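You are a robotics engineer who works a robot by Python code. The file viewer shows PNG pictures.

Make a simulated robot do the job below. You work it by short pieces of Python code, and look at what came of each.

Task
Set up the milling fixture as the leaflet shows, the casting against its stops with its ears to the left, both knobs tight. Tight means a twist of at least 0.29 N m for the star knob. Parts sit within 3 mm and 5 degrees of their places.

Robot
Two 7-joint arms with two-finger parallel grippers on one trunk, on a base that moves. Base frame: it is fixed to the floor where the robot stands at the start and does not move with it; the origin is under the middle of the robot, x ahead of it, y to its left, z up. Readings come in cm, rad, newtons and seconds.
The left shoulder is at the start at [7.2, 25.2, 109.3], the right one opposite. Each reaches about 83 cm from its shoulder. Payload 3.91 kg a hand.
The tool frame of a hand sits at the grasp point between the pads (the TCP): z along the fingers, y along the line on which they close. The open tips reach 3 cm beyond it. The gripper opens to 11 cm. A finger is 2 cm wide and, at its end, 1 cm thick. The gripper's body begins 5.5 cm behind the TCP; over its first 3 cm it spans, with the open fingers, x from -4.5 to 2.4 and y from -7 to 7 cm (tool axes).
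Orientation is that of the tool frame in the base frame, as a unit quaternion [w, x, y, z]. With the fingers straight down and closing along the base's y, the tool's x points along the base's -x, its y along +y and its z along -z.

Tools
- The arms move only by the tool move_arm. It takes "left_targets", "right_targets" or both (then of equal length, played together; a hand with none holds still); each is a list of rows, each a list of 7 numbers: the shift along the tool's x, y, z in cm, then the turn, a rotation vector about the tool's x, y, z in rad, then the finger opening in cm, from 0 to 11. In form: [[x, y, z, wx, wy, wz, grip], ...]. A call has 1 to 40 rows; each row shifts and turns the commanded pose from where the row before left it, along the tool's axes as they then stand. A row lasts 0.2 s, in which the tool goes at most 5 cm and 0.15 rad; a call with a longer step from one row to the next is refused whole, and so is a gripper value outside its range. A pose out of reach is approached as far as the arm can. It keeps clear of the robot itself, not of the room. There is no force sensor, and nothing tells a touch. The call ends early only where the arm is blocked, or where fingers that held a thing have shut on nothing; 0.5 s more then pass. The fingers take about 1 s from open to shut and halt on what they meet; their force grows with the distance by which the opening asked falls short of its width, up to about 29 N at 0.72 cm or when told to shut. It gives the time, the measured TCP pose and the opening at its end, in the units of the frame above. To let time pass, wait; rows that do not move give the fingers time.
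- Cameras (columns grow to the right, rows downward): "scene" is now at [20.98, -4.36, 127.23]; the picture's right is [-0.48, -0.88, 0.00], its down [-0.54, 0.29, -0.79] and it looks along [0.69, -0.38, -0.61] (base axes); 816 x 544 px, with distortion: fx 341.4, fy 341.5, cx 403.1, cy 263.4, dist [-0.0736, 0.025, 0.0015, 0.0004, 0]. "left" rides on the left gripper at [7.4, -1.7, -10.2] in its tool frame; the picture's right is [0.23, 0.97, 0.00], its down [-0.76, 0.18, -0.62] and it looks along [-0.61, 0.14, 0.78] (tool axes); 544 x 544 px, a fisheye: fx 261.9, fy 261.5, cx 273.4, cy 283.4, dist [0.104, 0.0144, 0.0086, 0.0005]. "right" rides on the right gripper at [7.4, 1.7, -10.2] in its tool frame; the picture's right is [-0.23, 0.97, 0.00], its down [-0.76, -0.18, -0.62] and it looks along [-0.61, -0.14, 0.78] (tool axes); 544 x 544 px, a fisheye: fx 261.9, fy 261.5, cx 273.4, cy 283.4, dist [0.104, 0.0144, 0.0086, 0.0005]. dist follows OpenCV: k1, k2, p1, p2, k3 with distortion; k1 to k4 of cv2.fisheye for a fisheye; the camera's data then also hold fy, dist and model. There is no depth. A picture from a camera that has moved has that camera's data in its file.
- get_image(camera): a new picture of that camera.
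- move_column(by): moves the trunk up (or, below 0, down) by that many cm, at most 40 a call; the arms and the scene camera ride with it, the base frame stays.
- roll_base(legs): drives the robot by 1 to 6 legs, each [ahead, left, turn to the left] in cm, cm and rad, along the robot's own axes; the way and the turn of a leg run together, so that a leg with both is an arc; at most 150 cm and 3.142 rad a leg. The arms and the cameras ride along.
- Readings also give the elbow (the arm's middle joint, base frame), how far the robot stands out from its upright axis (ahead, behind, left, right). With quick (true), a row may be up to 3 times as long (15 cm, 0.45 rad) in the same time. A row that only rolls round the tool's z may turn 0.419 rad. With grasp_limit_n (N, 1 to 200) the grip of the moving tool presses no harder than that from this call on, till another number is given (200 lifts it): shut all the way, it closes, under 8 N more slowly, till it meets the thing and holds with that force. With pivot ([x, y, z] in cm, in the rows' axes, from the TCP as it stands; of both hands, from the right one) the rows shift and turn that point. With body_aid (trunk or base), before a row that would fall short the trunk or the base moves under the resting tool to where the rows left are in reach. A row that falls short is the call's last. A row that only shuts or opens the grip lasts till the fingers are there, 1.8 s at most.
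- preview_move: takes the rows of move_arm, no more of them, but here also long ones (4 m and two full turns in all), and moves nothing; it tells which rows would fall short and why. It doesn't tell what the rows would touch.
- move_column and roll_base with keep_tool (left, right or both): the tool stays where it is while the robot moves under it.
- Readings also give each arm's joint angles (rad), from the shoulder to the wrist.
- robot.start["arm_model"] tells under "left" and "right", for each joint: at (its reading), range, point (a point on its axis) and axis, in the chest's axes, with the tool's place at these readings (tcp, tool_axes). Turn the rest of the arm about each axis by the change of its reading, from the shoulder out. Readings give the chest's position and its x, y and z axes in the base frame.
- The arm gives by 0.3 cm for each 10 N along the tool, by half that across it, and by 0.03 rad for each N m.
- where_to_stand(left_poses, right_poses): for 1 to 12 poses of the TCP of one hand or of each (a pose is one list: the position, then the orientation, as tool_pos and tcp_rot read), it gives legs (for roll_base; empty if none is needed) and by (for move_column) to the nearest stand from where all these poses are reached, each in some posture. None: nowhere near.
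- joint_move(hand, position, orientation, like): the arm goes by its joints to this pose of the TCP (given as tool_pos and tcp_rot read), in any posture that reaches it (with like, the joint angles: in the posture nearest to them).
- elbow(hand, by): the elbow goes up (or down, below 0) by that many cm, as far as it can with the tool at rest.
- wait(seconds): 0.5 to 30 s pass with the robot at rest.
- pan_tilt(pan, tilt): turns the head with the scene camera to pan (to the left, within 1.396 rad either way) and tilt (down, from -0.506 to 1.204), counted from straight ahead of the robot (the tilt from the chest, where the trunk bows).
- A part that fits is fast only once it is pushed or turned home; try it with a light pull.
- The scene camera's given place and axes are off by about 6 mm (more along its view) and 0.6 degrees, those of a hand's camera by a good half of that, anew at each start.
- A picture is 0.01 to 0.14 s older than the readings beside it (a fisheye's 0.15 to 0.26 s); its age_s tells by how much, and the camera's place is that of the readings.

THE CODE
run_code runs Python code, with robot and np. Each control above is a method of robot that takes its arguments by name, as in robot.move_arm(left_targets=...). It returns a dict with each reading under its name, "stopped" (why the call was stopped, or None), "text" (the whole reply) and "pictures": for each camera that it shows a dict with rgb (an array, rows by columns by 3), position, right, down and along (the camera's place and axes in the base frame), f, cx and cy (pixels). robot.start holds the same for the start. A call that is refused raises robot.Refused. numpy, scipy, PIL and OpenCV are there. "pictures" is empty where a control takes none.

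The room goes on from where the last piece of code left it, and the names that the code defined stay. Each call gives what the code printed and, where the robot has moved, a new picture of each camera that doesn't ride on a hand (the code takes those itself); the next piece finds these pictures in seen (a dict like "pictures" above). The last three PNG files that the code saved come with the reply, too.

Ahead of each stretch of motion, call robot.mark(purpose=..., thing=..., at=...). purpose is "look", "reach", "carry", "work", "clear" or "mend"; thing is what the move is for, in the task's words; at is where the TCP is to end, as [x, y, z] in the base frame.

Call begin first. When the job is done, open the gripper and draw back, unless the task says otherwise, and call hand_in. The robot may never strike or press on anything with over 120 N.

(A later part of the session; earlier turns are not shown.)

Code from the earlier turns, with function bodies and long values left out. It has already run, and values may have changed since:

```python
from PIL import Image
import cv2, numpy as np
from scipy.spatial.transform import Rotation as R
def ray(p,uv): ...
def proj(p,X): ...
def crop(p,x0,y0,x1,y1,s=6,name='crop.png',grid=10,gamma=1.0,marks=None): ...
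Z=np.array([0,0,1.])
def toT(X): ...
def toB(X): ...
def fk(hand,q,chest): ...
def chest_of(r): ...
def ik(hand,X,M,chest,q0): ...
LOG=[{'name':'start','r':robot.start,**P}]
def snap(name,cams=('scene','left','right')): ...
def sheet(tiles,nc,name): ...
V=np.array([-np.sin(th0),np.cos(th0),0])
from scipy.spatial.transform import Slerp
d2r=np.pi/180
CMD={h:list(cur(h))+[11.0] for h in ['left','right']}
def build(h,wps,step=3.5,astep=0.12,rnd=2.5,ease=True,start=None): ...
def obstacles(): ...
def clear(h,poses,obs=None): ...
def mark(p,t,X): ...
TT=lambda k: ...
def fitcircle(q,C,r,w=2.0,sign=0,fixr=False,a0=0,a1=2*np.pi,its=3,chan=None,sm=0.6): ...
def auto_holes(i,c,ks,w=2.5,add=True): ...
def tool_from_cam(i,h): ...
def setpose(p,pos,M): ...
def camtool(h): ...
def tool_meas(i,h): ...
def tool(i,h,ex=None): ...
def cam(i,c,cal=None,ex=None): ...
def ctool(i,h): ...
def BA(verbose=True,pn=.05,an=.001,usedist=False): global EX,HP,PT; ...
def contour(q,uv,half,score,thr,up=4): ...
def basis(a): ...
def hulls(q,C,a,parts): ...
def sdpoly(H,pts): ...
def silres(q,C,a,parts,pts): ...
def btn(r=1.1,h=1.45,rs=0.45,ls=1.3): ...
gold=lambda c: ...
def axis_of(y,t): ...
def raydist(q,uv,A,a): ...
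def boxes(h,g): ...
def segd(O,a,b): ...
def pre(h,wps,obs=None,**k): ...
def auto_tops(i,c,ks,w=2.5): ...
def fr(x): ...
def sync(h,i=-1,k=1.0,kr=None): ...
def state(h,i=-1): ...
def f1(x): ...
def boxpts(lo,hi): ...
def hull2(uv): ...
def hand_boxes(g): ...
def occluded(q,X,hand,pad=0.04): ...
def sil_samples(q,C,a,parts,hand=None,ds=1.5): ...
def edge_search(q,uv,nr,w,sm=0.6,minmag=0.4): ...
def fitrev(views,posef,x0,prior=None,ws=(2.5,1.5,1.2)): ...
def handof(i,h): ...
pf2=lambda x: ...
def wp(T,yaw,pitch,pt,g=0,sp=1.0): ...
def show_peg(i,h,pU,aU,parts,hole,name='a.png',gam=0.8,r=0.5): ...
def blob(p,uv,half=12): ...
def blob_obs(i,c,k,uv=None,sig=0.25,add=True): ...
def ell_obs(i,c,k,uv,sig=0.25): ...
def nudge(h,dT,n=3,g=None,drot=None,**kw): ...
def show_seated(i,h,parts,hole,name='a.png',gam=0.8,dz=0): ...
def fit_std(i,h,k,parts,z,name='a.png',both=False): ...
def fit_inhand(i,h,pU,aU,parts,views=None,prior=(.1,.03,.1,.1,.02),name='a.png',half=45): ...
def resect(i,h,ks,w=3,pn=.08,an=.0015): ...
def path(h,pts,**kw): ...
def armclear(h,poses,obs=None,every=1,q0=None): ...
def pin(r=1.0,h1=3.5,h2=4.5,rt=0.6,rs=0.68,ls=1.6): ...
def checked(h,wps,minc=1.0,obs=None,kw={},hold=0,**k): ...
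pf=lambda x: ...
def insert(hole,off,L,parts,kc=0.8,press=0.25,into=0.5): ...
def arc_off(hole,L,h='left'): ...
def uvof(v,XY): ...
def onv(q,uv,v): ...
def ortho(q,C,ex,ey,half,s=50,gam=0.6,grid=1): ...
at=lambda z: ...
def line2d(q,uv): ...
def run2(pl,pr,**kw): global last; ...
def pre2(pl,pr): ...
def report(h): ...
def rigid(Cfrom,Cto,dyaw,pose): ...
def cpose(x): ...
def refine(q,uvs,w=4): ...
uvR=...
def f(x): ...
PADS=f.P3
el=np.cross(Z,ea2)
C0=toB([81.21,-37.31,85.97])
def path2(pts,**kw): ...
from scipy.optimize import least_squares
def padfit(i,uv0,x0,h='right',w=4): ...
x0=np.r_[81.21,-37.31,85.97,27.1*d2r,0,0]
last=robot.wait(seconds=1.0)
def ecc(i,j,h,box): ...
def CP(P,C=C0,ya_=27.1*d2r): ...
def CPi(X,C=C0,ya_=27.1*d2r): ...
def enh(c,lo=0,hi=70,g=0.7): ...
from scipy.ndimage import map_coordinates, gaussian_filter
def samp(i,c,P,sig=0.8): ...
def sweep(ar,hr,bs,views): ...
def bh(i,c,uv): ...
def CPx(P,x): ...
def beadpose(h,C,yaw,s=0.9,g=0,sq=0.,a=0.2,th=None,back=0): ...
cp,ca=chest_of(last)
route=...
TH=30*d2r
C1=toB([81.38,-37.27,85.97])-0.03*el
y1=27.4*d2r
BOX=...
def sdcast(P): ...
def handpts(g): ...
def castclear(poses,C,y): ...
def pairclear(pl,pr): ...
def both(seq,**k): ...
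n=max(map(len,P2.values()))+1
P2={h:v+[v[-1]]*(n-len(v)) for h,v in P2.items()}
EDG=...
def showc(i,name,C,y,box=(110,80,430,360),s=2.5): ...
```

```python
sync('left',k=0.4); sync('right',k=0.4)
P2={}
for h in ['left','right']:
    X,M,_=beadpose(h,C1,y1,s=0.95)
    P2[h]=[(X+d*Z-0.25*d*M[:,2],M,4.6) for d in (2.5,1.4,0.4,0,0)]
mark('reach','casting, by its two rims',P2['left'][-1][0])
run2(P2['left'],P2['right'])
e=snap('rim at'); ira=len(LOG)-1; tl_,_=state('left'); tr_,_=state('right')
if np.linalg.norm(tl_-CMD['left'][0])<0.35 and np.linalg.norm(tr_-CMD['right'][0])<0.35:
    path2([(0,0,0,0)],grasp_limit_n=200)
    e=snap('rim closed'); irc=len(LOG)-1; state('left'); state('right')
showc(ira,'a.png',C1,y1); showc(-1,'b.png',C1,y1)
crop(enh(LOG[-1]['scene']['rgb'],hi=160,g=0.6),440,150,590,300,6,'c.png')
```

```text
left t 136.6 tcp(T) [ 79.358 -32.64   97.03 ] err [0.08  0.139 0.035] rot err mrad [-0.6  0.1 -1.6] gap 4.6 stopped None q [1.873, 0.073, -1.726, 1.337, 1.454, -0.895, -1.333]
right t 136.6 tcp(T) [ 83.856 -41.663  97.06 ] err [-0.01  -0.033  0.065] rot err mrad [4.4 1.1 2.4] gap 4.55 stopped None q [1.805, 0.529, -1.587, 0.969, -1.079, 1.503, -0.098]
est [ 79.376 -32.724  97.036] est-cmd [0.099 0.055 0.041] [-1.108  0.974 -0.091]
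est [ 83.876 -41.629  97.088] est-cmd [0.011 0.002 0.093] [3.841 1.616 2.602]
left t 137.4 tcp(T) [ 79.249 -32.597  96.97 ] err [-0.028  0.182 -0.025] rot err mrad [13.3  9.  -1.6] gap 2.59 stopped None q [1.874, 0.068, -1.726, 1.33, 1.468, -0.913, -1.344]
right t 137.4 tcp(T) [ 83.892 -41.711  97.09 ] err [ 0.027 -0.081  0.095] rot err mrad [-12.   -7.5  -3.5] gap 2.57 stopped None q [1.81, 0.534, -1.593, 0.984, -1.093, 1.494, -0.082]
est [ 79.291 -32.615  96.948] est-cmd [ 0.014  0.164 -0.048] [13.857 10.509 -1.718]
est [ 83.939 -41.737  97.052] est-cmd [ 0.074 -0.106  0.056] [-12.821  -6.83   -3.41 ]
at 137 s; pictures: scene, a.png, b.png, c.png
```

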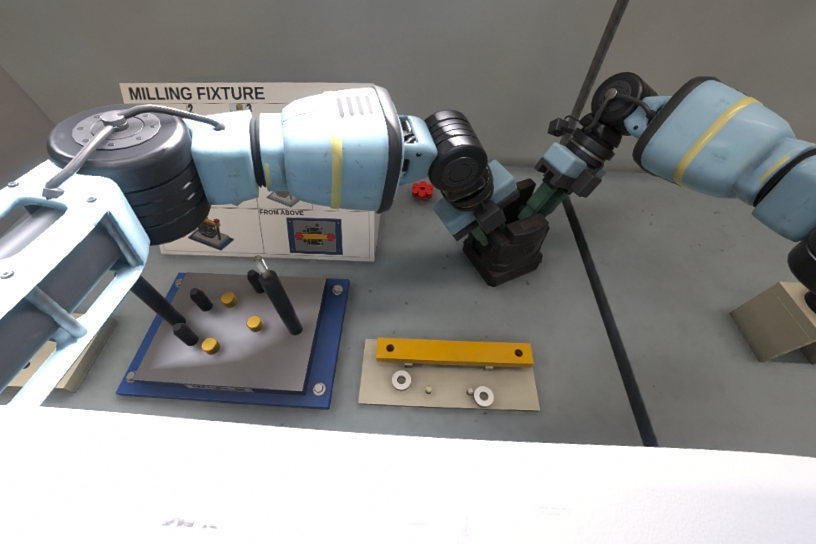

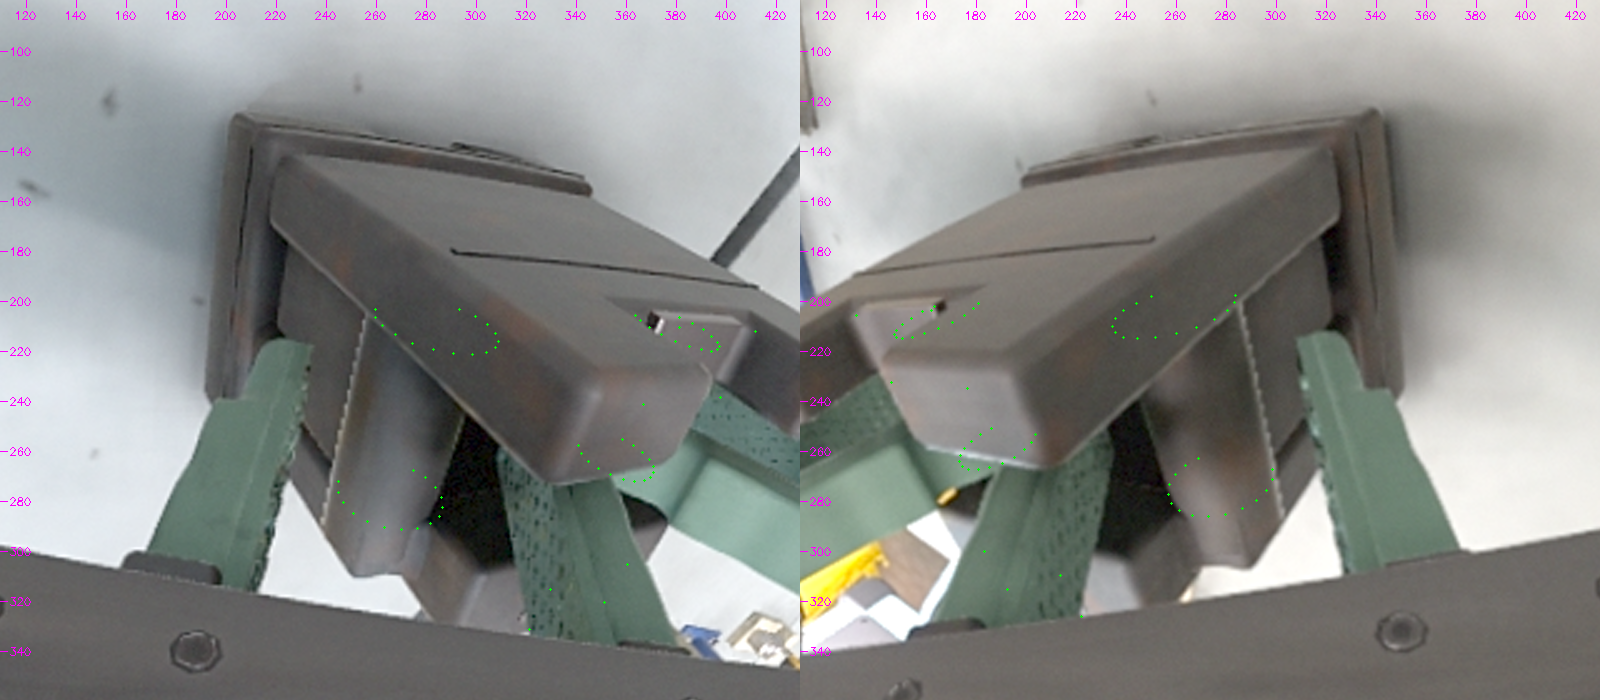

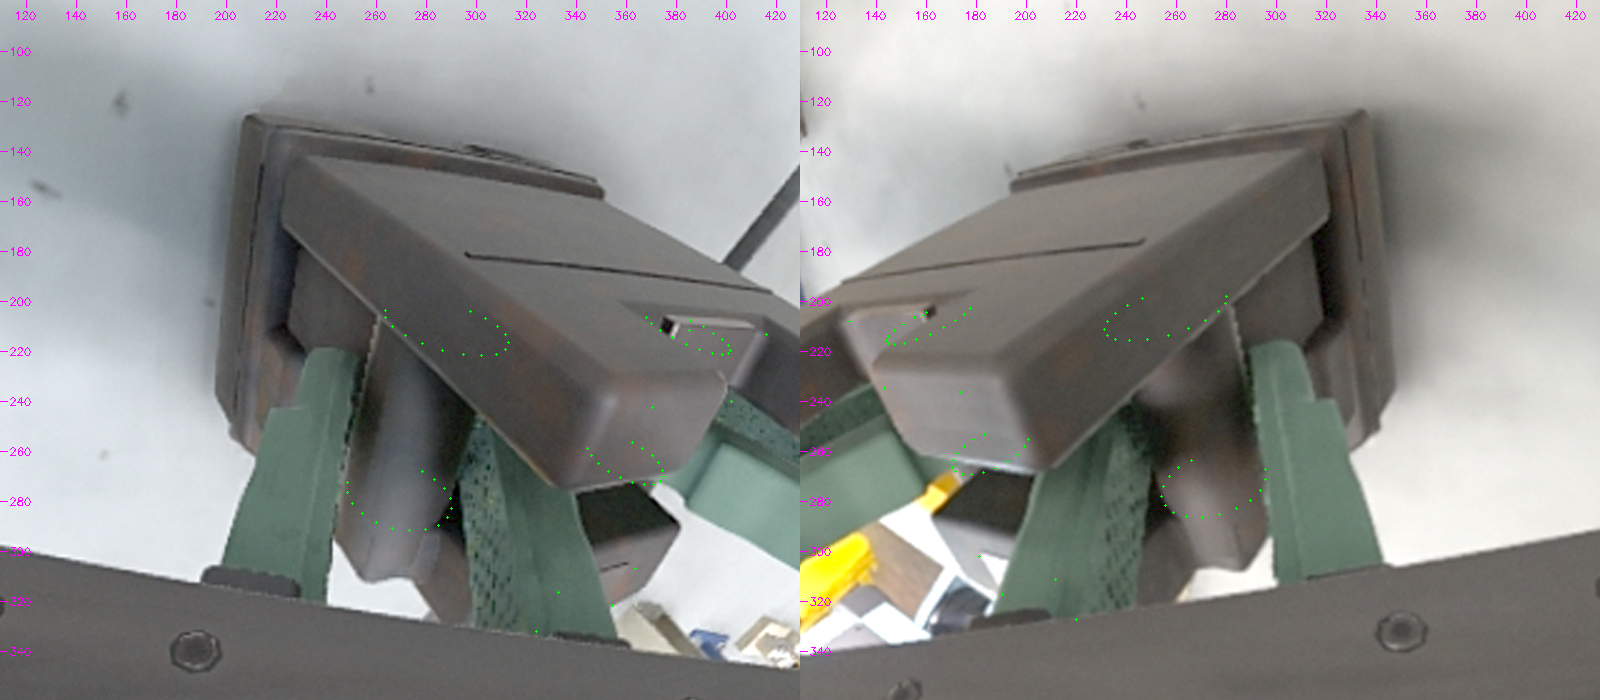

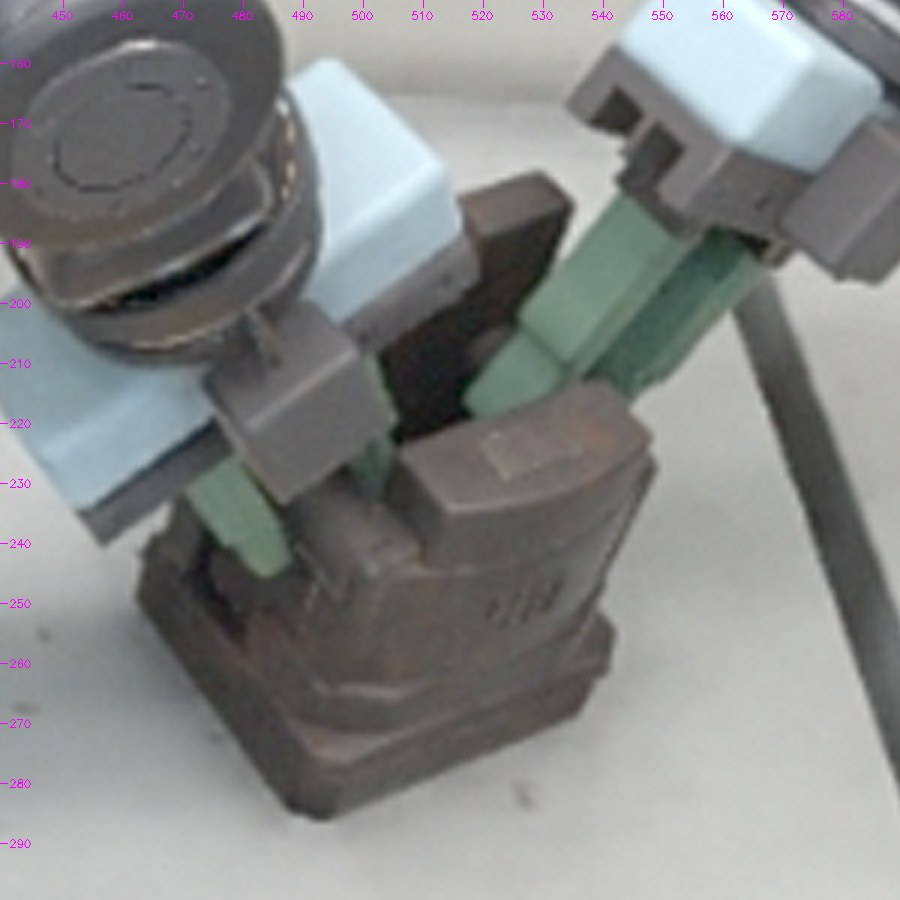

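```python
eb1=toB([-np.sin(y1),np.cos(y1),0]); SG={'left':1,'right':-1}
P2={h:[(CMD[h][0]-SG[h]*s*eb1+z*Z,CMD[h][1],0) for s,z in [(0.25,0.15),(0.5,0.4),(0.62,0.8),(0.62,1.3),(0.62,1.7),(0.62,1.8),(0.62,1.8)]] for h in SG}
mark('carry','casting to the fixture, with both hands under its rims',toB([58.6,6.7,101.8]))
run2(P2['left'],P2['right'])
snap('rim lifted'); irl=len(LOG)-1
def forces(i=-1):
    for h in SG:
        t,M=tool(i,h); d=M.T@(t-CMD[h][0]); f=d/[0.015,0.015,0.03]; print(h,'defl(tool)',d.round(2),'F(T)',toT(M@f).round(0),'rot(tool)',(1e3*R.from_matrix(CMD[h][1].T@M).as_rotvec()).round(0),'gap',LOG[i]['r'][h+'_finger_gap'])
forces()
last=robot.wait(seconds=0.8); snap('rim wait'); forces()
def creep(i,j): print('creep',ecc(i,j,'left',(280,170,420,225)),ecc(i,j,'right',(125,165,260,220)))
creep(irc,irl); creep(irl,-1)
sheet([crop(enh(LOG[i][h]['rgb'],hi=160,g=0.6),120,100,430,340,1.7,None,grid=20) for h in SG for i in (irc,irl,-1)],3,'a.png')
sheet([crop(enh(LOG[i]['scene']['rgb'],hi=160,g=0.6),450,150,570,300,4,None) for i in (irc,irl,-1)],3,'b.png')
```

```text
left t 139.2 tcp(T) [ 79.447 -32.609  97.35 ] err [-0.115  0.721 -1.445] rot err mrad [43.8 22.5 -4.5] gap 2.4 stopped None q [1.904, 0.051, -1.74, 1.316, 1.504, -0.941, -1.354]
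right t 139.2 tcp(T) [ 83.942 -41.875  97.44 ] err [ 0.362 -0.795 -1.355] rot err mrad [-39.1 -10.8  -8.6] gap 2.42 stopped None q [1.829, 0.546, -1.599, 1.025, -1.112, 1.494, -0.045]
left defl(tool) [ 0.2  -1.23  1.02] F(T) [-14.  57. -67.] rot(tool) [51. -2.  6.] gap 2.4
right defl(tool) [0.05 1.4  0.74] F(T) [ 35. -62. -65.] rot(tool) [-40.  -4.  10.] gap 2.42
left defl(tool) [ 0.13 -1.22  1.13] F(T) [-17.  53. -70.] rot(tool) [52. -3.  6.] gap 2.4
right defl(tool) [0.02 1.4  0.83] F(T) [ 33. -62. -68.] rot(tool) [-40.  -4.  10.] gap 2.43
creep (0.9480351341889915, array([3.867, 1.393])) (0.9952821649683149, array([ 1.815, -1.221]))
creep (0.9975564774122735, array([0.391, 0.2  ])) (0.9995102905726807, array([ 0.123, -0.043]))
at 140 s; pictures: scene, a.png, b.png
```

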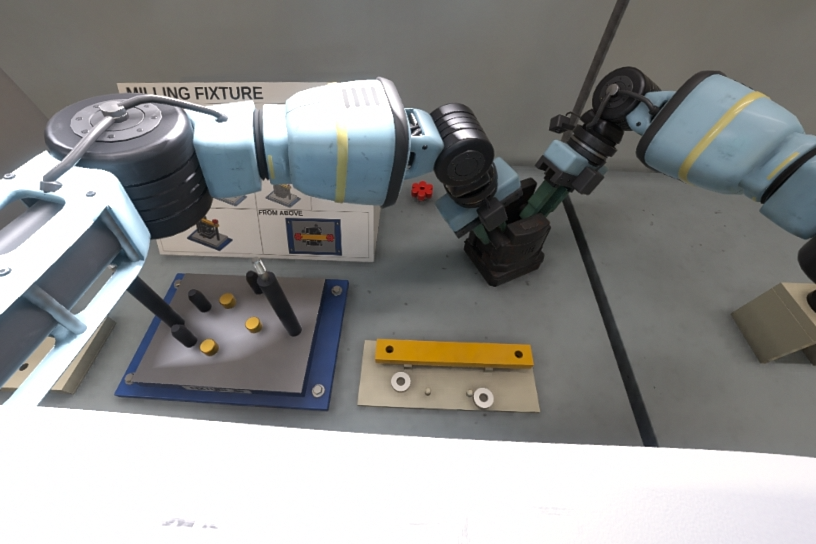

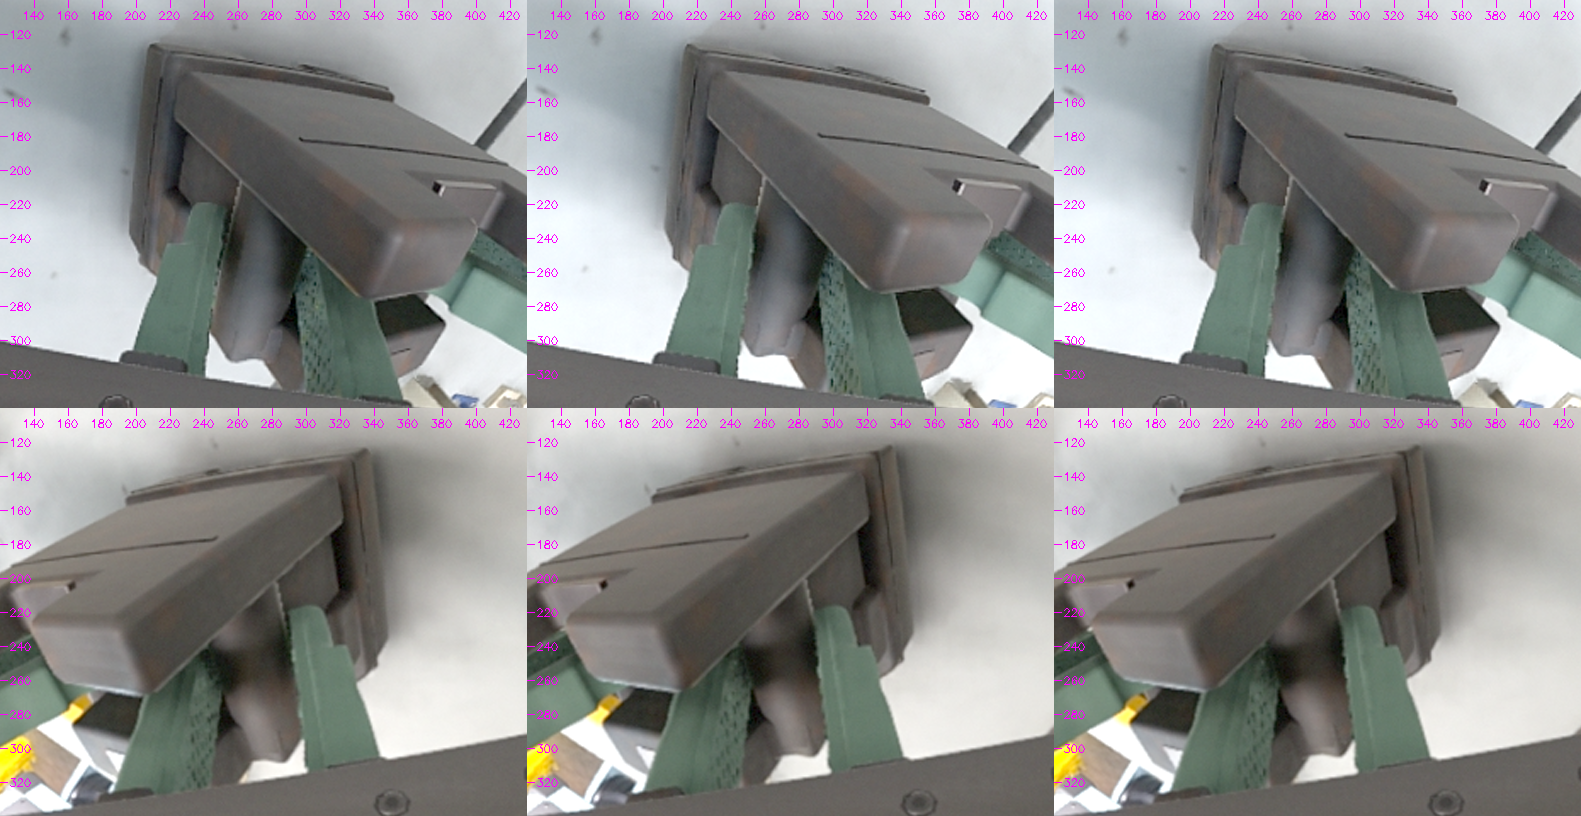

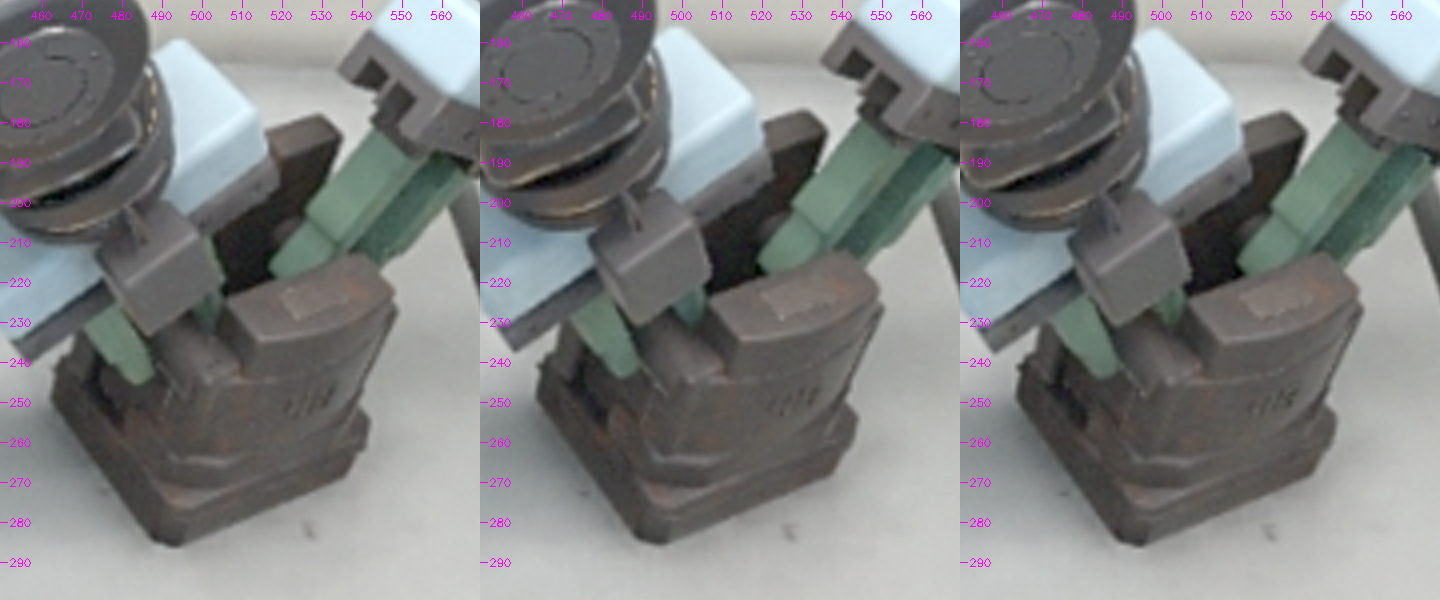

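```python
path2([(0,0,z) for z in (0.3,0.7,1.0,1.0,1.0)])
snap('rim lifted2'); irl2=len(LOG)-1; forces()
last=robot.wait(seconds=0.8); snap('rim wait2'); forces()
creep(irl,irl2); creep(irl2,-1)
sheet([crop(enh(LOG[i][h]['rgb'],hi=160,g=0.6),120,100,430,340,1.7,None,grid=20) for h in SG for i in (irl,irl2,-1)],3,'a.png')
sheet([crop(enh(LOG[i]['scene']['rgb'],hi=160,g=0.6),450,150,570,300,4,None) for i in (irc,irl2,-1)],3,'b.png')
```

```text
left t 141.3 tcp(T) [ 79.345 -32.738  98.17 ] err [-0.218  0.592 -1.625] rot err mrad [45.2 24.  -2.6] gap 2.4 stopped None q [1.915, 0.054, -1.73, 1.325, 1.511, -0.953, -1.349]
right t 141.3 tcp(T) [ 84.003 -41.84   98.3  ] err [ 0.423 -0.76  -1.495] rot err mrad [-37.1  -6.8  -1.7] gap 2.43 stopped None q [1.84, 0.546, -1.593, 1.023, -1.107, 1.511, -0.042]
left defl(tool) [ 0.05 -1.26  1.2 ] F(T) [-23.  52. -74.] rot(tool) [52. -3.  3.] gap 2.4
right defl(tool) [0.02 1.46 0.86] F(T) [ 34. -64. -71.] rot(tool) [-37.  -8.   8.] gap 2.43
left defl(tool) [ 0.08 -1.27  1.21] F(T) [-21.  53. -74.] rot(tool) [52. -2.  3.] gap 2.4
right defl(tool) [0.03 1.46 0.87] F(T) [ 34. -64. -71.] rot(tool) [-37.  -8.   8.] gap 2.43
creep (0.956436810411376, array([-4.593, -1.706])) (0.9979227919335112, array([ 0.354, -0.171]))
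creep (0.9992495992241003, array([-0.129, -0.054])) (0.999708244485969, array([0.042, 0.015]))
at 142 s; pictures: scene, a.png, b.png
```

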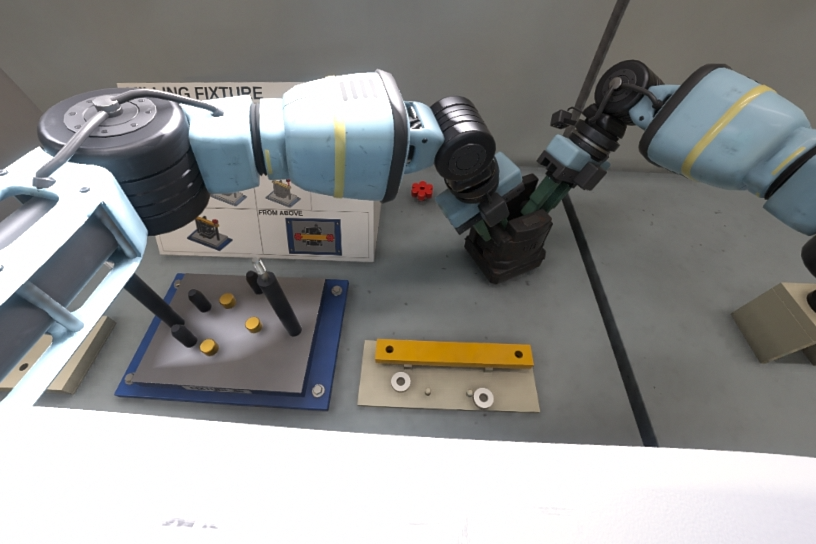

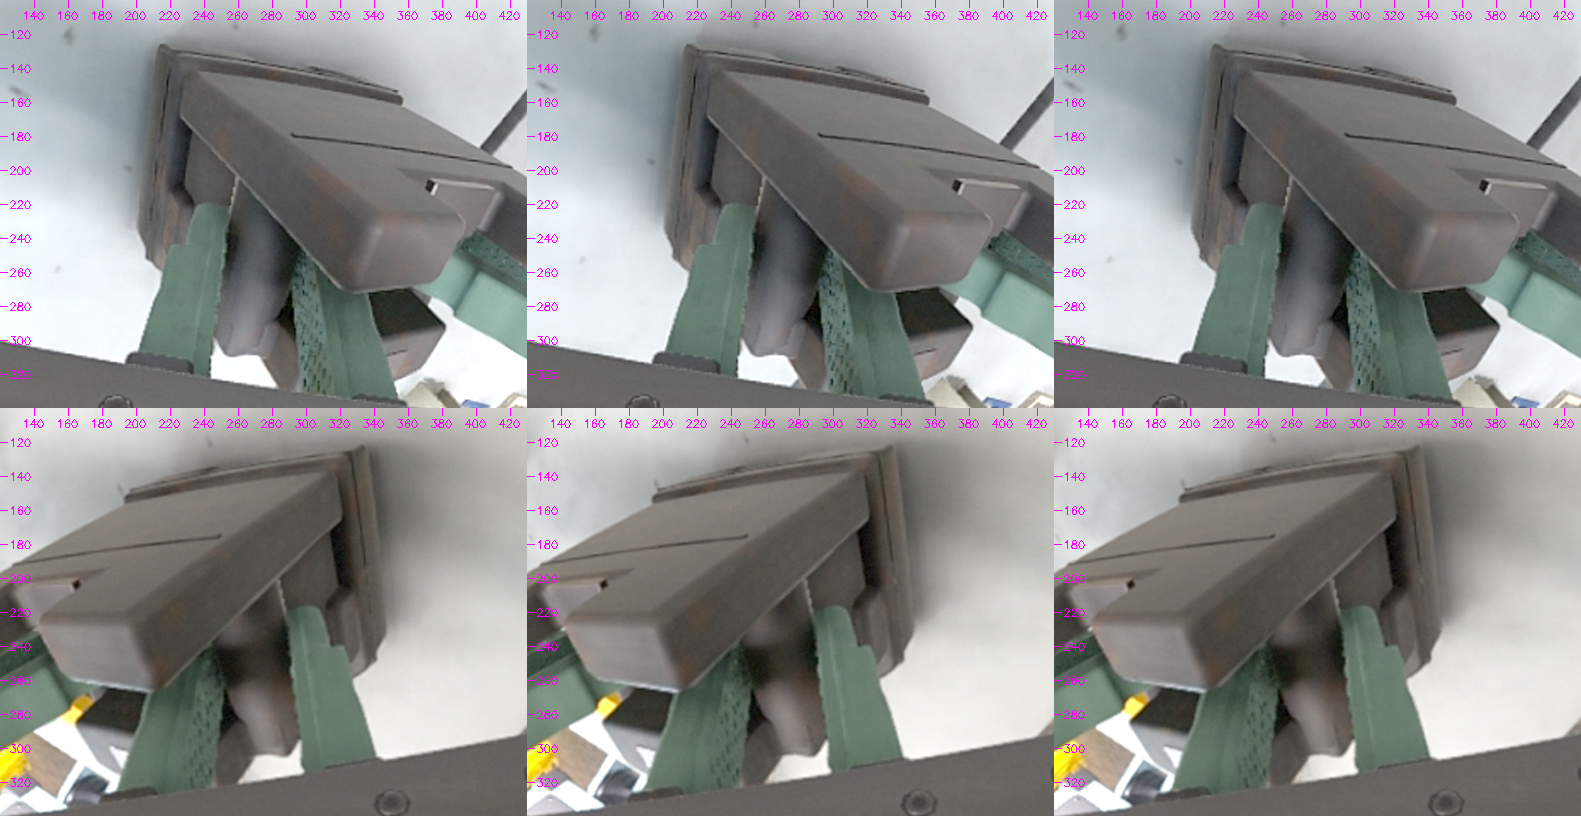

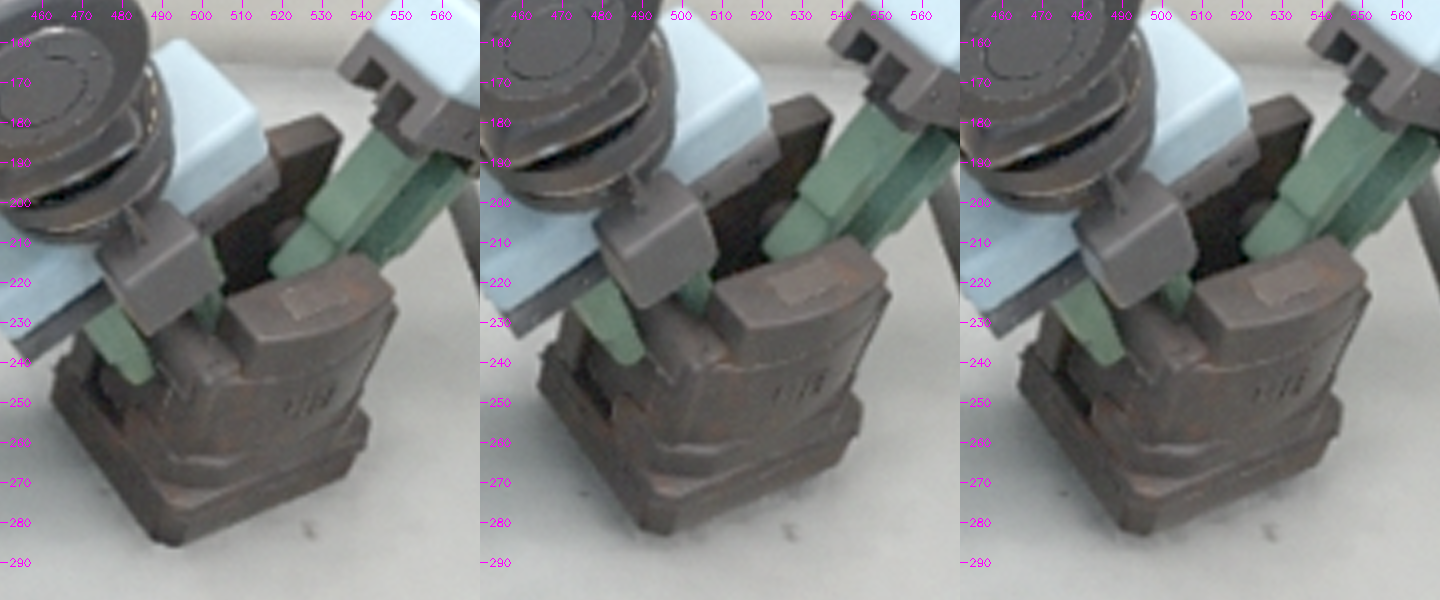

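```python
def basepose(r): return np.array(r['robot x, y, heading'])
def roll(legs,**kw):
    global last
    b0=basepose(last); last=robot.roll_base(legs=legs,**kw); b1=basepose(last)
    for h in SG: CMD[h]=list(rigid(np.r_[b0[:2],0],np.r_[b1[:2],0],b1[2]-b0[2],CMD[h])); report(h)
    print('base T',toT(np.r_[b1[:2],0]),b1[2]+0.653)
def cframe(src=None):
    """casting frame from the two hands: centre (xy), yaw"""
    pl,pr=(CMD['left'][0],CMD['right'][0]) if src is None else (tool(src,'left')[0],tool(src,'right')[0])
    d=toT(pl-pr); return (pl+pr)/2,np.arctan2(d[1],d[0])-np.pi/2
def carry2(wps,step=2.2,astep=0.09,rnd=2.5,hold=1):
    c,y=cframe(); w=[(toB(p),R.from_euler('z',yy*d2r-y).as_matrix(),0,*sp) for p,yy,*sp in wps]
    ps=build('left',w,step=step,astep=astep,rnd=rnd,start=(c,np.eye(3),0))[1]; ps+=ps[-1:]*hold
    return [[(p+Rm@(CMD[h][0]-c),Rm@CMD[h][1],0) for p,Rm,_ in ps] for h in SG]
def creep(i,j): print('creep',ecc(i,j,'left',(300,200,400,275))[1].round(2),ecc(i,j,'right',(140,195,240,270))[1].round(2))
def show3(ids): sheet([crop(enh(LOG[i][h]['rgb'],hi=160,g=0.6),120,100,430,340,1.7,None,grid=20) for h in SG for i in ids],len(ids),'a.png')
irw=len(LOG)-1; creep(irl,irw)
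roll([[2.3,4,0]]); snap('roll1'); forces(); creep(irw,-1)
c,y=cframe(); print(toT(c),y/d2r)
d=tool(-1,'left')[0]-CMD['left'][0]
if d@eb1>0.45:
    pl,pr=carry2([(toT(c)+[-5,2.5,0.3],55)],hold=2); print(clear('left',pl),armclear('left',pl)[0]); assert pre2(pl,pr)
    run2(pl,pr); snap('half yaw'); forces(); creep(irw,-1)
show3([irw,-2,-1])
```

```text
creep [ 0.1  -0.17] [-0.02 -0.05]
left t 143.7 tcp(T) [ 81.693 -28.763  98.13 ] err [ 0.172  0.732 -1.665] rot err mrad [45.2 23.9  2.4] gap 2.4 stopped None q [1.915, 0.056, -1.73, 1.326, 1.51, -0.953, -1.349]
right t 143.7 tcp(T) [ 86.221 -37.777  98.39 ] err [ 0.722 -0.511 -1.405] rot err mrad [-36.8  -7.2   5.2] gap 2.43 stopped None q [1.838, 0.546, -1.593, 1.023, -1.105, 1.511, -0.042]
base T [ 27.642 -16.336   0.   ] -0.014000000000000012
left defl(tool) [ 0.45 -1.23  1.19] F(T) [  1.  62. -73.] rot(tool) [51.  1. -2.] gap 2.4
right defl(tool) [0.4  1.44 0.88] F(T) [ 55. -51. -71.] rot(tool) [-35. -12.   2.] gap 2.43
creep [ 0.11 -0.05] [-0.07  0.07]
[ 83.51  -33.381  99.795] 27.11352110243462
{'sL': (31.89, 8, 'cam'), 'sR': (14.82, 6, 'cam'), 'leaf': (5.31, 0, 'cam')} {'sL': (10.0, 0), 'sR': (7.9, 5), 'leaf': (11.7, 0)}
9 every row is in reach
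left t 145.6 tcp(T) [ 74.611 -27.735  98.64 ] err [-0.323  0.643 -1.455] rot err mrad [30.4 33.   6.7] gap 2.38 stopped None q [2.007, 0.049, -1.806, 1.682, 1.185, -1.114, -0.393]
right t 145.6 tcp(T) [ 83.059 -33.611  98.69 ] err [ 0.974 -0.226 -1.405] rot err mrad [-21.2 -16.3   3.8] gap 2.43 stopped None q [1.845, 0.429, -1.595, 1.023, -1.136, 1.688, -0.37]
left defl(tool) [ 0.27 -1.22  1.06] F(T) [-35.  47. -69.] rot(tool) [44.  8. -3.] gap 2.38
right defl(tool) [0.3  1.47 0.7 ] F(T) [ 73. -26. -68.] rot(tool) [-25. -10.   0.] gap 2.43
creep [-0.2  -1.63] [-0.27 -1.56]
at 146 s; pictures: scene, a.png
```

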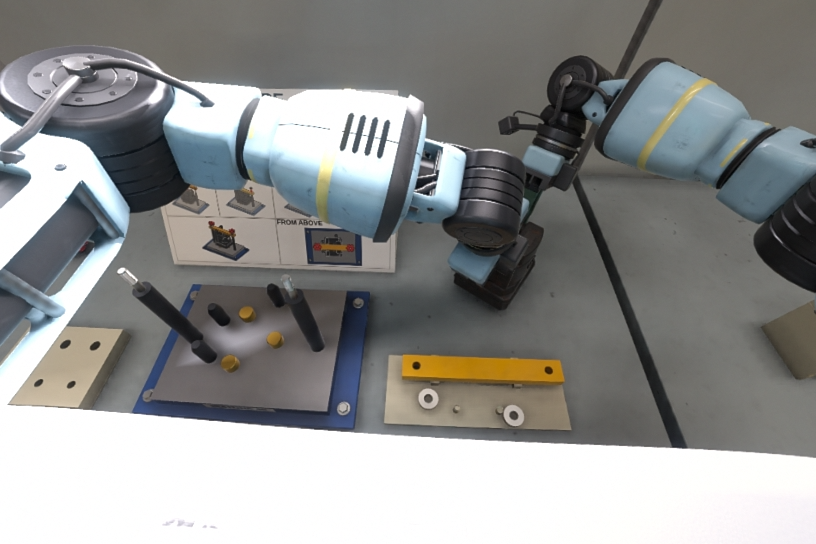

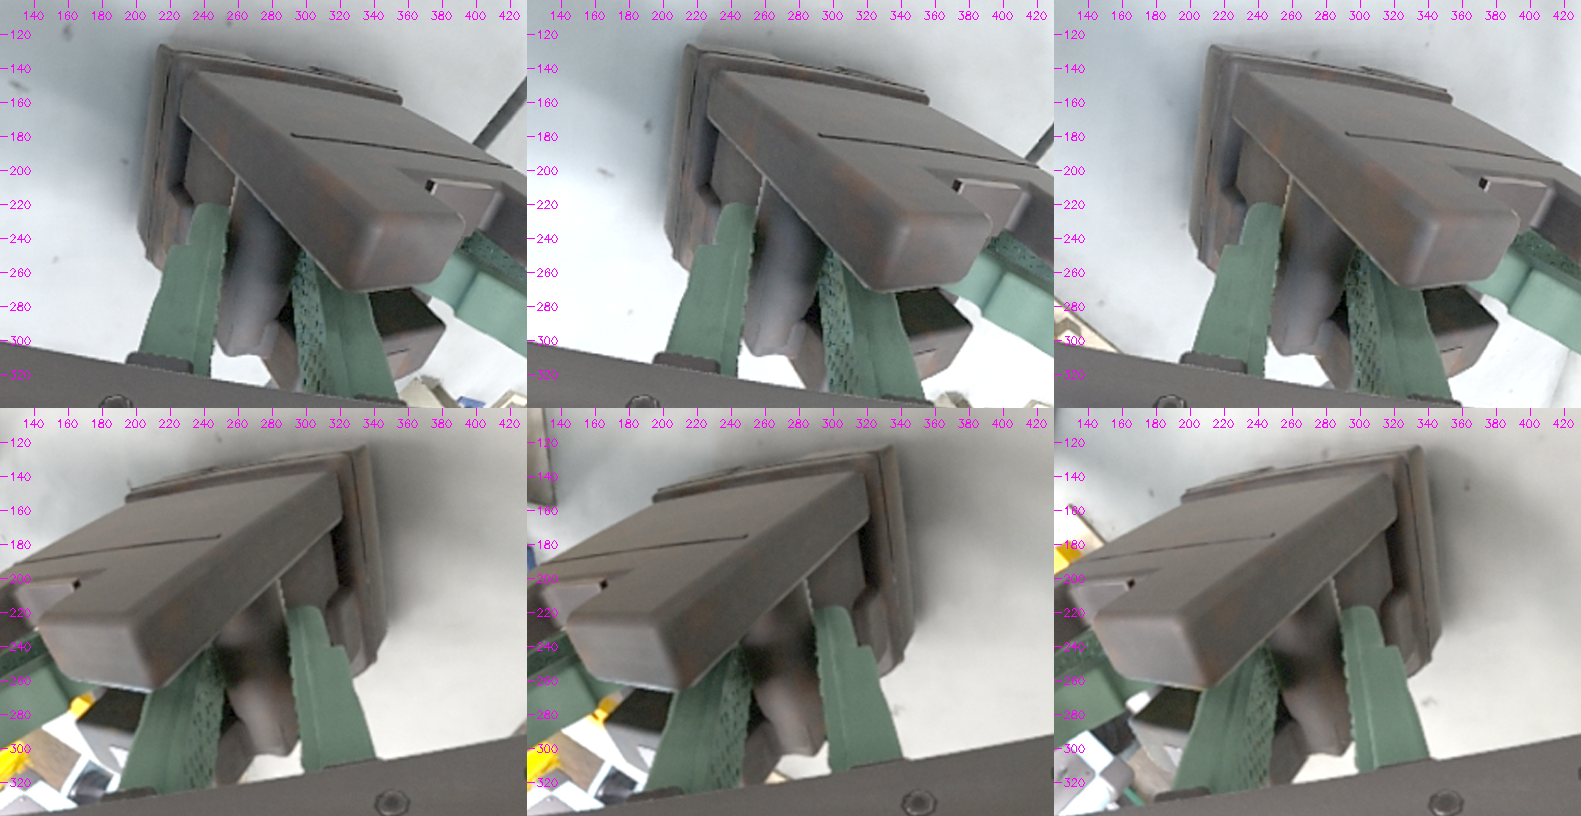

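```python
def raycast(p,uv,C,y):
    d=ray(p,uv); t=np.arange(2,30,0.02); P=p['position']+t[:,None]*d; s=sdcast(CPi(P,C,y)).min(0)
    k=np.argmax(s<0.02) if (s<0.02).any() else s.argmin(); return P[k]
FE={'left':[(374,210),(292,180),(218,130),(236,146),(228,210),(262,303),(338,266),(378,258),(350,158)],'right':[(165,203),(248,176),(332,126),(316,142),(322,206),(283,298),(208,262),(162,256),(198,152)]}
F3={h:[(raycast(cam(irl+1,h),uv,C1,y1)-tool(irl+1,h)[0])@tool(irl+1,h)[1] for uv in FE[h]] for h in SG}
def gimg(i,h):
    g=np.log(gaussian_filter(LOG[i][h]['rgb'].astype(np.float32).mean(2),0.9)+5); gy,gx=np.gradient(g); m=np.hypot(gx,gy); return (m/(m+0.06)).astype(np.float32)
def slip(j,i=None):
    i=irl+1 if i is None else i; out={}
    for h in SG:
        a=gimg(i,h); b=gimg(j,h); D=[]
        for u,v in FE[h]:
            W=np.array([[1,0,u-11],[0,1,v-11]],np.float32)
            try: cc,W=cv2.findTransformECC(a[v-11:v+12,u-11:u+12],b,W,cv2.MOTION_TRANSLATION,(3,100,1e-5),None,3); D.append((*(W[:,2]-[u-11,v-11]),cc))
            except cv2.error: D.append((0,0,0))
        D=np.array(D); t,M=tool(i,h); p=cam(i,h); P=np.array(F3[h]); g=np.array([0,0,2.3]); u0=proj(p,t+P@M.T)
        f=lambda x:((proj(p,t+((P-g)@R.from_rotvec(x[3:]).as_matrix().T+g+x[:3])@M.T)-u0-D[:,:2])*(D[:,2:]>0.75)).ravel()
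        s=least_squares(f,np.zeros(6),loss='soft_l1',f_scale=0.2); print(h,'slip at grip (tool)',s.x[:3].round(3),'rot mrad',(s.x[3:]*1e3).round(0),'n',(D[:,2]>0.75).sum(),'rms',np.sqrt(np.mean(s.fun**2)).round(2)); out[h]=s.x
    return out
for j in (irw,-2,-1): slip(j)
c,y=cframe(); cz=toT(c)[2]; print(toT(c),toT(cframe(-1)[0]),toT(cframe(irl+1)[0]))
pl,pr=carry2([([75,-27.5,cz+2.5],78),([73.3,-24.5,cz+10.2],89)],hold=2,step=2.0); 
for h,p in zip(SG,(pl,pr)): print(clear(h,p),*armclear(h,p)); print([clear(h,[(p[-1][0]+d*V,p[-1][1],2.4) for d in np.arange(0,31,1.)])],)
pre2(pl,pr)
```

```text
left slip at grip (tool) [-0.002 -0.002  0.012] rot mrad [ 3. -0.  0.] n 9 rms 0.09
right slip at grip (tool) [-0.01  -0.006  0.015] rot mrad [-3.  0.  0.] n 9 rms 0.18
left slip at grip (tool) [-0.007  0.005  0.03 ] rot mrad [ 3. -0. -0.] n 9 rms 0.13
right slip at grip (tool) [-0.006 -0.006  0.014] rot mrad [-4. -0. -1.] n 9 rms 0.13
left slip at grip (tool) [ 0.002 -0.011  0.045] rot mrad [15. -5. -4.] n 9 rms 0.22
right slip at grip (tool) [ 0.006 -0.001  0.018] rot mrad [-6. -3.  2.] n 9 rms 0.25
[ 78.51  -30.881 100.095] [ 78.821 -30.749  98.684] [ 81.7   -37.296  97.321]
{'sL': (30.67, 3, 'cam'), 'sR': (12.17, 5, 'cam'), 'leaf': (13.25, 0, 'cam')} {'sL': (13.5, 0), 'sR': (8.3, 0), 'leaf': (18.9, 0)} [ 2.219  0.019 -1.626  1.863  1.345 -1.574  0.273]
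[{'sL': (9.19, 30, 'body'), 'sR': (3.06, 22, 'fin'), 'leaf': (15.79, 29, 'fin')}]
{'sL': (37.61, 12, 'cam'), 'sR': (22.54, 12, 'fin'), 'leaf': (6.57, 6, 'cam')} {'sL': (45.1, 10), 'sR': (31.2, 12), 'leaf': (11.9, 7)} [ 2.045  0.209 -1.594  1.077 -1.031  1.957 -0.596]
[{'sL': (13.64, 30, 'fin'), 'sR': (9.9, 22, 'fin'), 'leaf': (6.79, 22, 'body')}]
13 every row is in reach
at 146 s; pictures: scene
```

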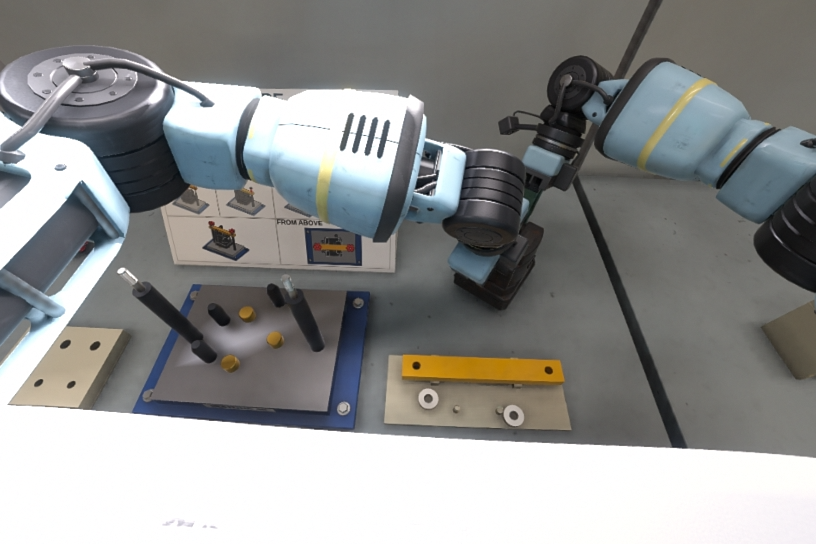

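```python
pl,pr=carry2([([74.8,-27.7,cz+2.5],77),([72.8,-24.7,cz+10.1],88)],hold=1,step=2.0); assert pre2(pl,pr)
run2(pl,pr); snap('high'); forces(); s=slip(-1)
c,y=cframe(-1); cT=toT(c); print(cT,y/d2r,'bottom',cT[2]-11.35)
cl={h:clear(h,[(tool(-1,h)[0]+d*V,tool(-1,h)[1],2.4) for d in np.arange(0,31,1.)]) for h in SG}; print(cl)
ok=max(s[h][2] for h in SG)<0.15 and min(last[h+'_finger_gap'] for h in SG)>2.3 and last['stopped'] is None and cT[2]-11.35>96.7
if ok:
    hd=basepose(last)[2]+0.653; d=R.from_euler('z',-hd).apply([73.6-cT[0],5.7-cT[1],0]); print(d)
    roll([[float(d[0]),float(d[1]),0]]); snap('rolled'); forces(); slip(-1)
    c,y=cframe(-1); print(toT(c),y/d2r)
    Image.fromarray(np.hstack([LOG[-1][h]['rgb'] for h in SG])).resize((1632,816),Image.LANCZOS).save('b.png')
```

```text
11 every row is in reach
left t 148.0 tcp(T) [ 68.087 -24.39  109.07 ] err [-0.351  0.157 -1.125] rot err mrad [11.4 43.7 -6.4] gap 2.38 stopped None q [2.197, 0.017, -1.634, 1.874, 1.365, -1.562, 0.262]
right t 148.0 tcp(T) [ 78.274 -24.87  109.02 ] err [ 1.111 -0.017 -1.175] rot err mrad [ -3.5 -26.4  -2. ] gap 2.43 stopped None q [2.11, 0.209, -1.758, 1.079, -0.941, 1.852, -0.648]
left defl(tool) [ 0.11 -0.89  0.89] F(T) [-39.  10. -54.] rot(tool) [43.  6. 11.] gap 2.38
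right defl(tool) [0.01 1.51 0.43] F(T) [ 82.  -2. -61.] rot(tool) [-26.  -1.   2.] gap 2.43
left slip at grip (tool) [-0.03   0.054  0.194] rot mrad [27. -3.  1.] n 7 rms 1.0
right slip at grip (tool) [-0.006 -0.004  0.077] rot mrad [-2.  1.  4.] n 7 rms 0.34
[ 73.175 -24.644 109.042] 87.32739956002663 bottom 97.6917145723434
{'left': {'sL': (8.72, 30, 'cam'), 'sR': (1.65, 22, 'fin'), 'leaf': (15.8, 10, 'fin')}, 'right': {'sL': (14.14, 30, 'fin'), 'sR': (10.32, 23, 'fin'), 'leaf': (5.76, 9, 'body')}}
at 148 s; pictures: scene
```

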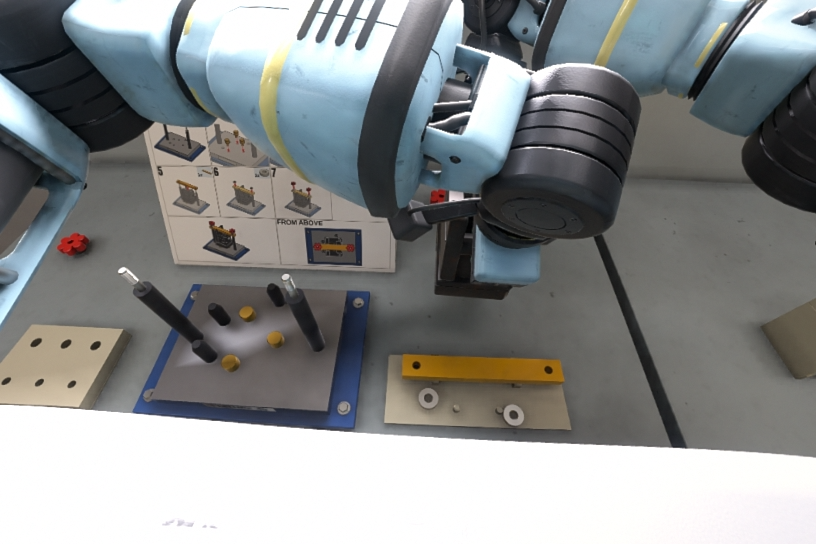

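```python
ihi=len(LOG)-1
sheet([crop(enh(LOG[i][h]['rgb'],hi=160,g=0.6),*(( 190,110,400,320) if h=='left' else (140,110,350,320)),2.5,None,grid=20,marks=FE[h]) for h in SG for i in (irw,ihi-1,ihi)],3,'a.png')
for h in SG:
    a=gimg(ihi-1,h); b=gimg(ihi,h)
    for u,v in FE[h]:
        W=np.array([[1,0,u-11],[0,1,v-11]],np.float32)
        try: cc,W=cv2.findTransformECC(a[v-11:v+12,u-11:u+12],b,W,cv2.MOTION_TRANSLATION,(3,100,1e-5),None,3); print(h,u,v,(W[:,2]-[u-11,v-11]).round(2),round(cc,2))
        except cv2.error: print(h,u,v,'fail')
for i in (irc,irl,irw,ihi-2,ihi-1,ihi):
    G=[tool(i,h)[0]+2.3*tool(i,h)[1][:,2] for h in SG]; print(LOG[i]['name'],np.linalg.norm(G[0]-G[1]).round(2),[round(np.degrees(np.arccos(-tool(i,h)[1][2,2])),1) for h in SG])
```

```text
left 374 210 [-0.56  0.45] 0.72
left 292 180 [1.02 0.48] 0.94
left 218 130 [ 1.72 -0.61] 0.8
left 236 146 [1.47 0.35] 0.79
left 228 210 [ 0.36 -0.18] 0.92
left 262 303 [-1.23 -4.03] 0.3
left 338 266 [ 0.67 -1.02] 0.84
left 378 258 [ 0.59 -0.55] 0.91
left 350 158 [-1.12 -0.59] 0.9
right 165 203 [ 0.17 -0.18] 0.92
right 248 176 [0.28 0.37] 0.83
right 332 126 [ 0.22 -0.91] 0.64
right 316 142 [ 0.12 -0.18] 0.89
right 322 206 [-0.45 -0.29] 0.94
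right 283 298 [-0.35  0.27] 0.61
right 208 262 [ 1.12 -0.21] 0.92
right 162 256 [-1.14 -1.98] 0.81
right 198 152 [-1.   -0.49] 0.95
rim closed 8.0 [np.float64(29.0), np.float64(29.2)]
rim lifted 8.14 [np.float64(27.1), np.float64(27.7)]
rim wait2 8.07 [np.float64(27.0), np.float64(27.9)]
roll1 8.01 [np.float64(27.1), np.float64(28.0)]
half yaw 8.12 [np.float64(27.5), np.float64(28.6)]
high 8.07 [np.float64(27.5), np.float64(28.5)]
at 148 s; pictures: a.png
```

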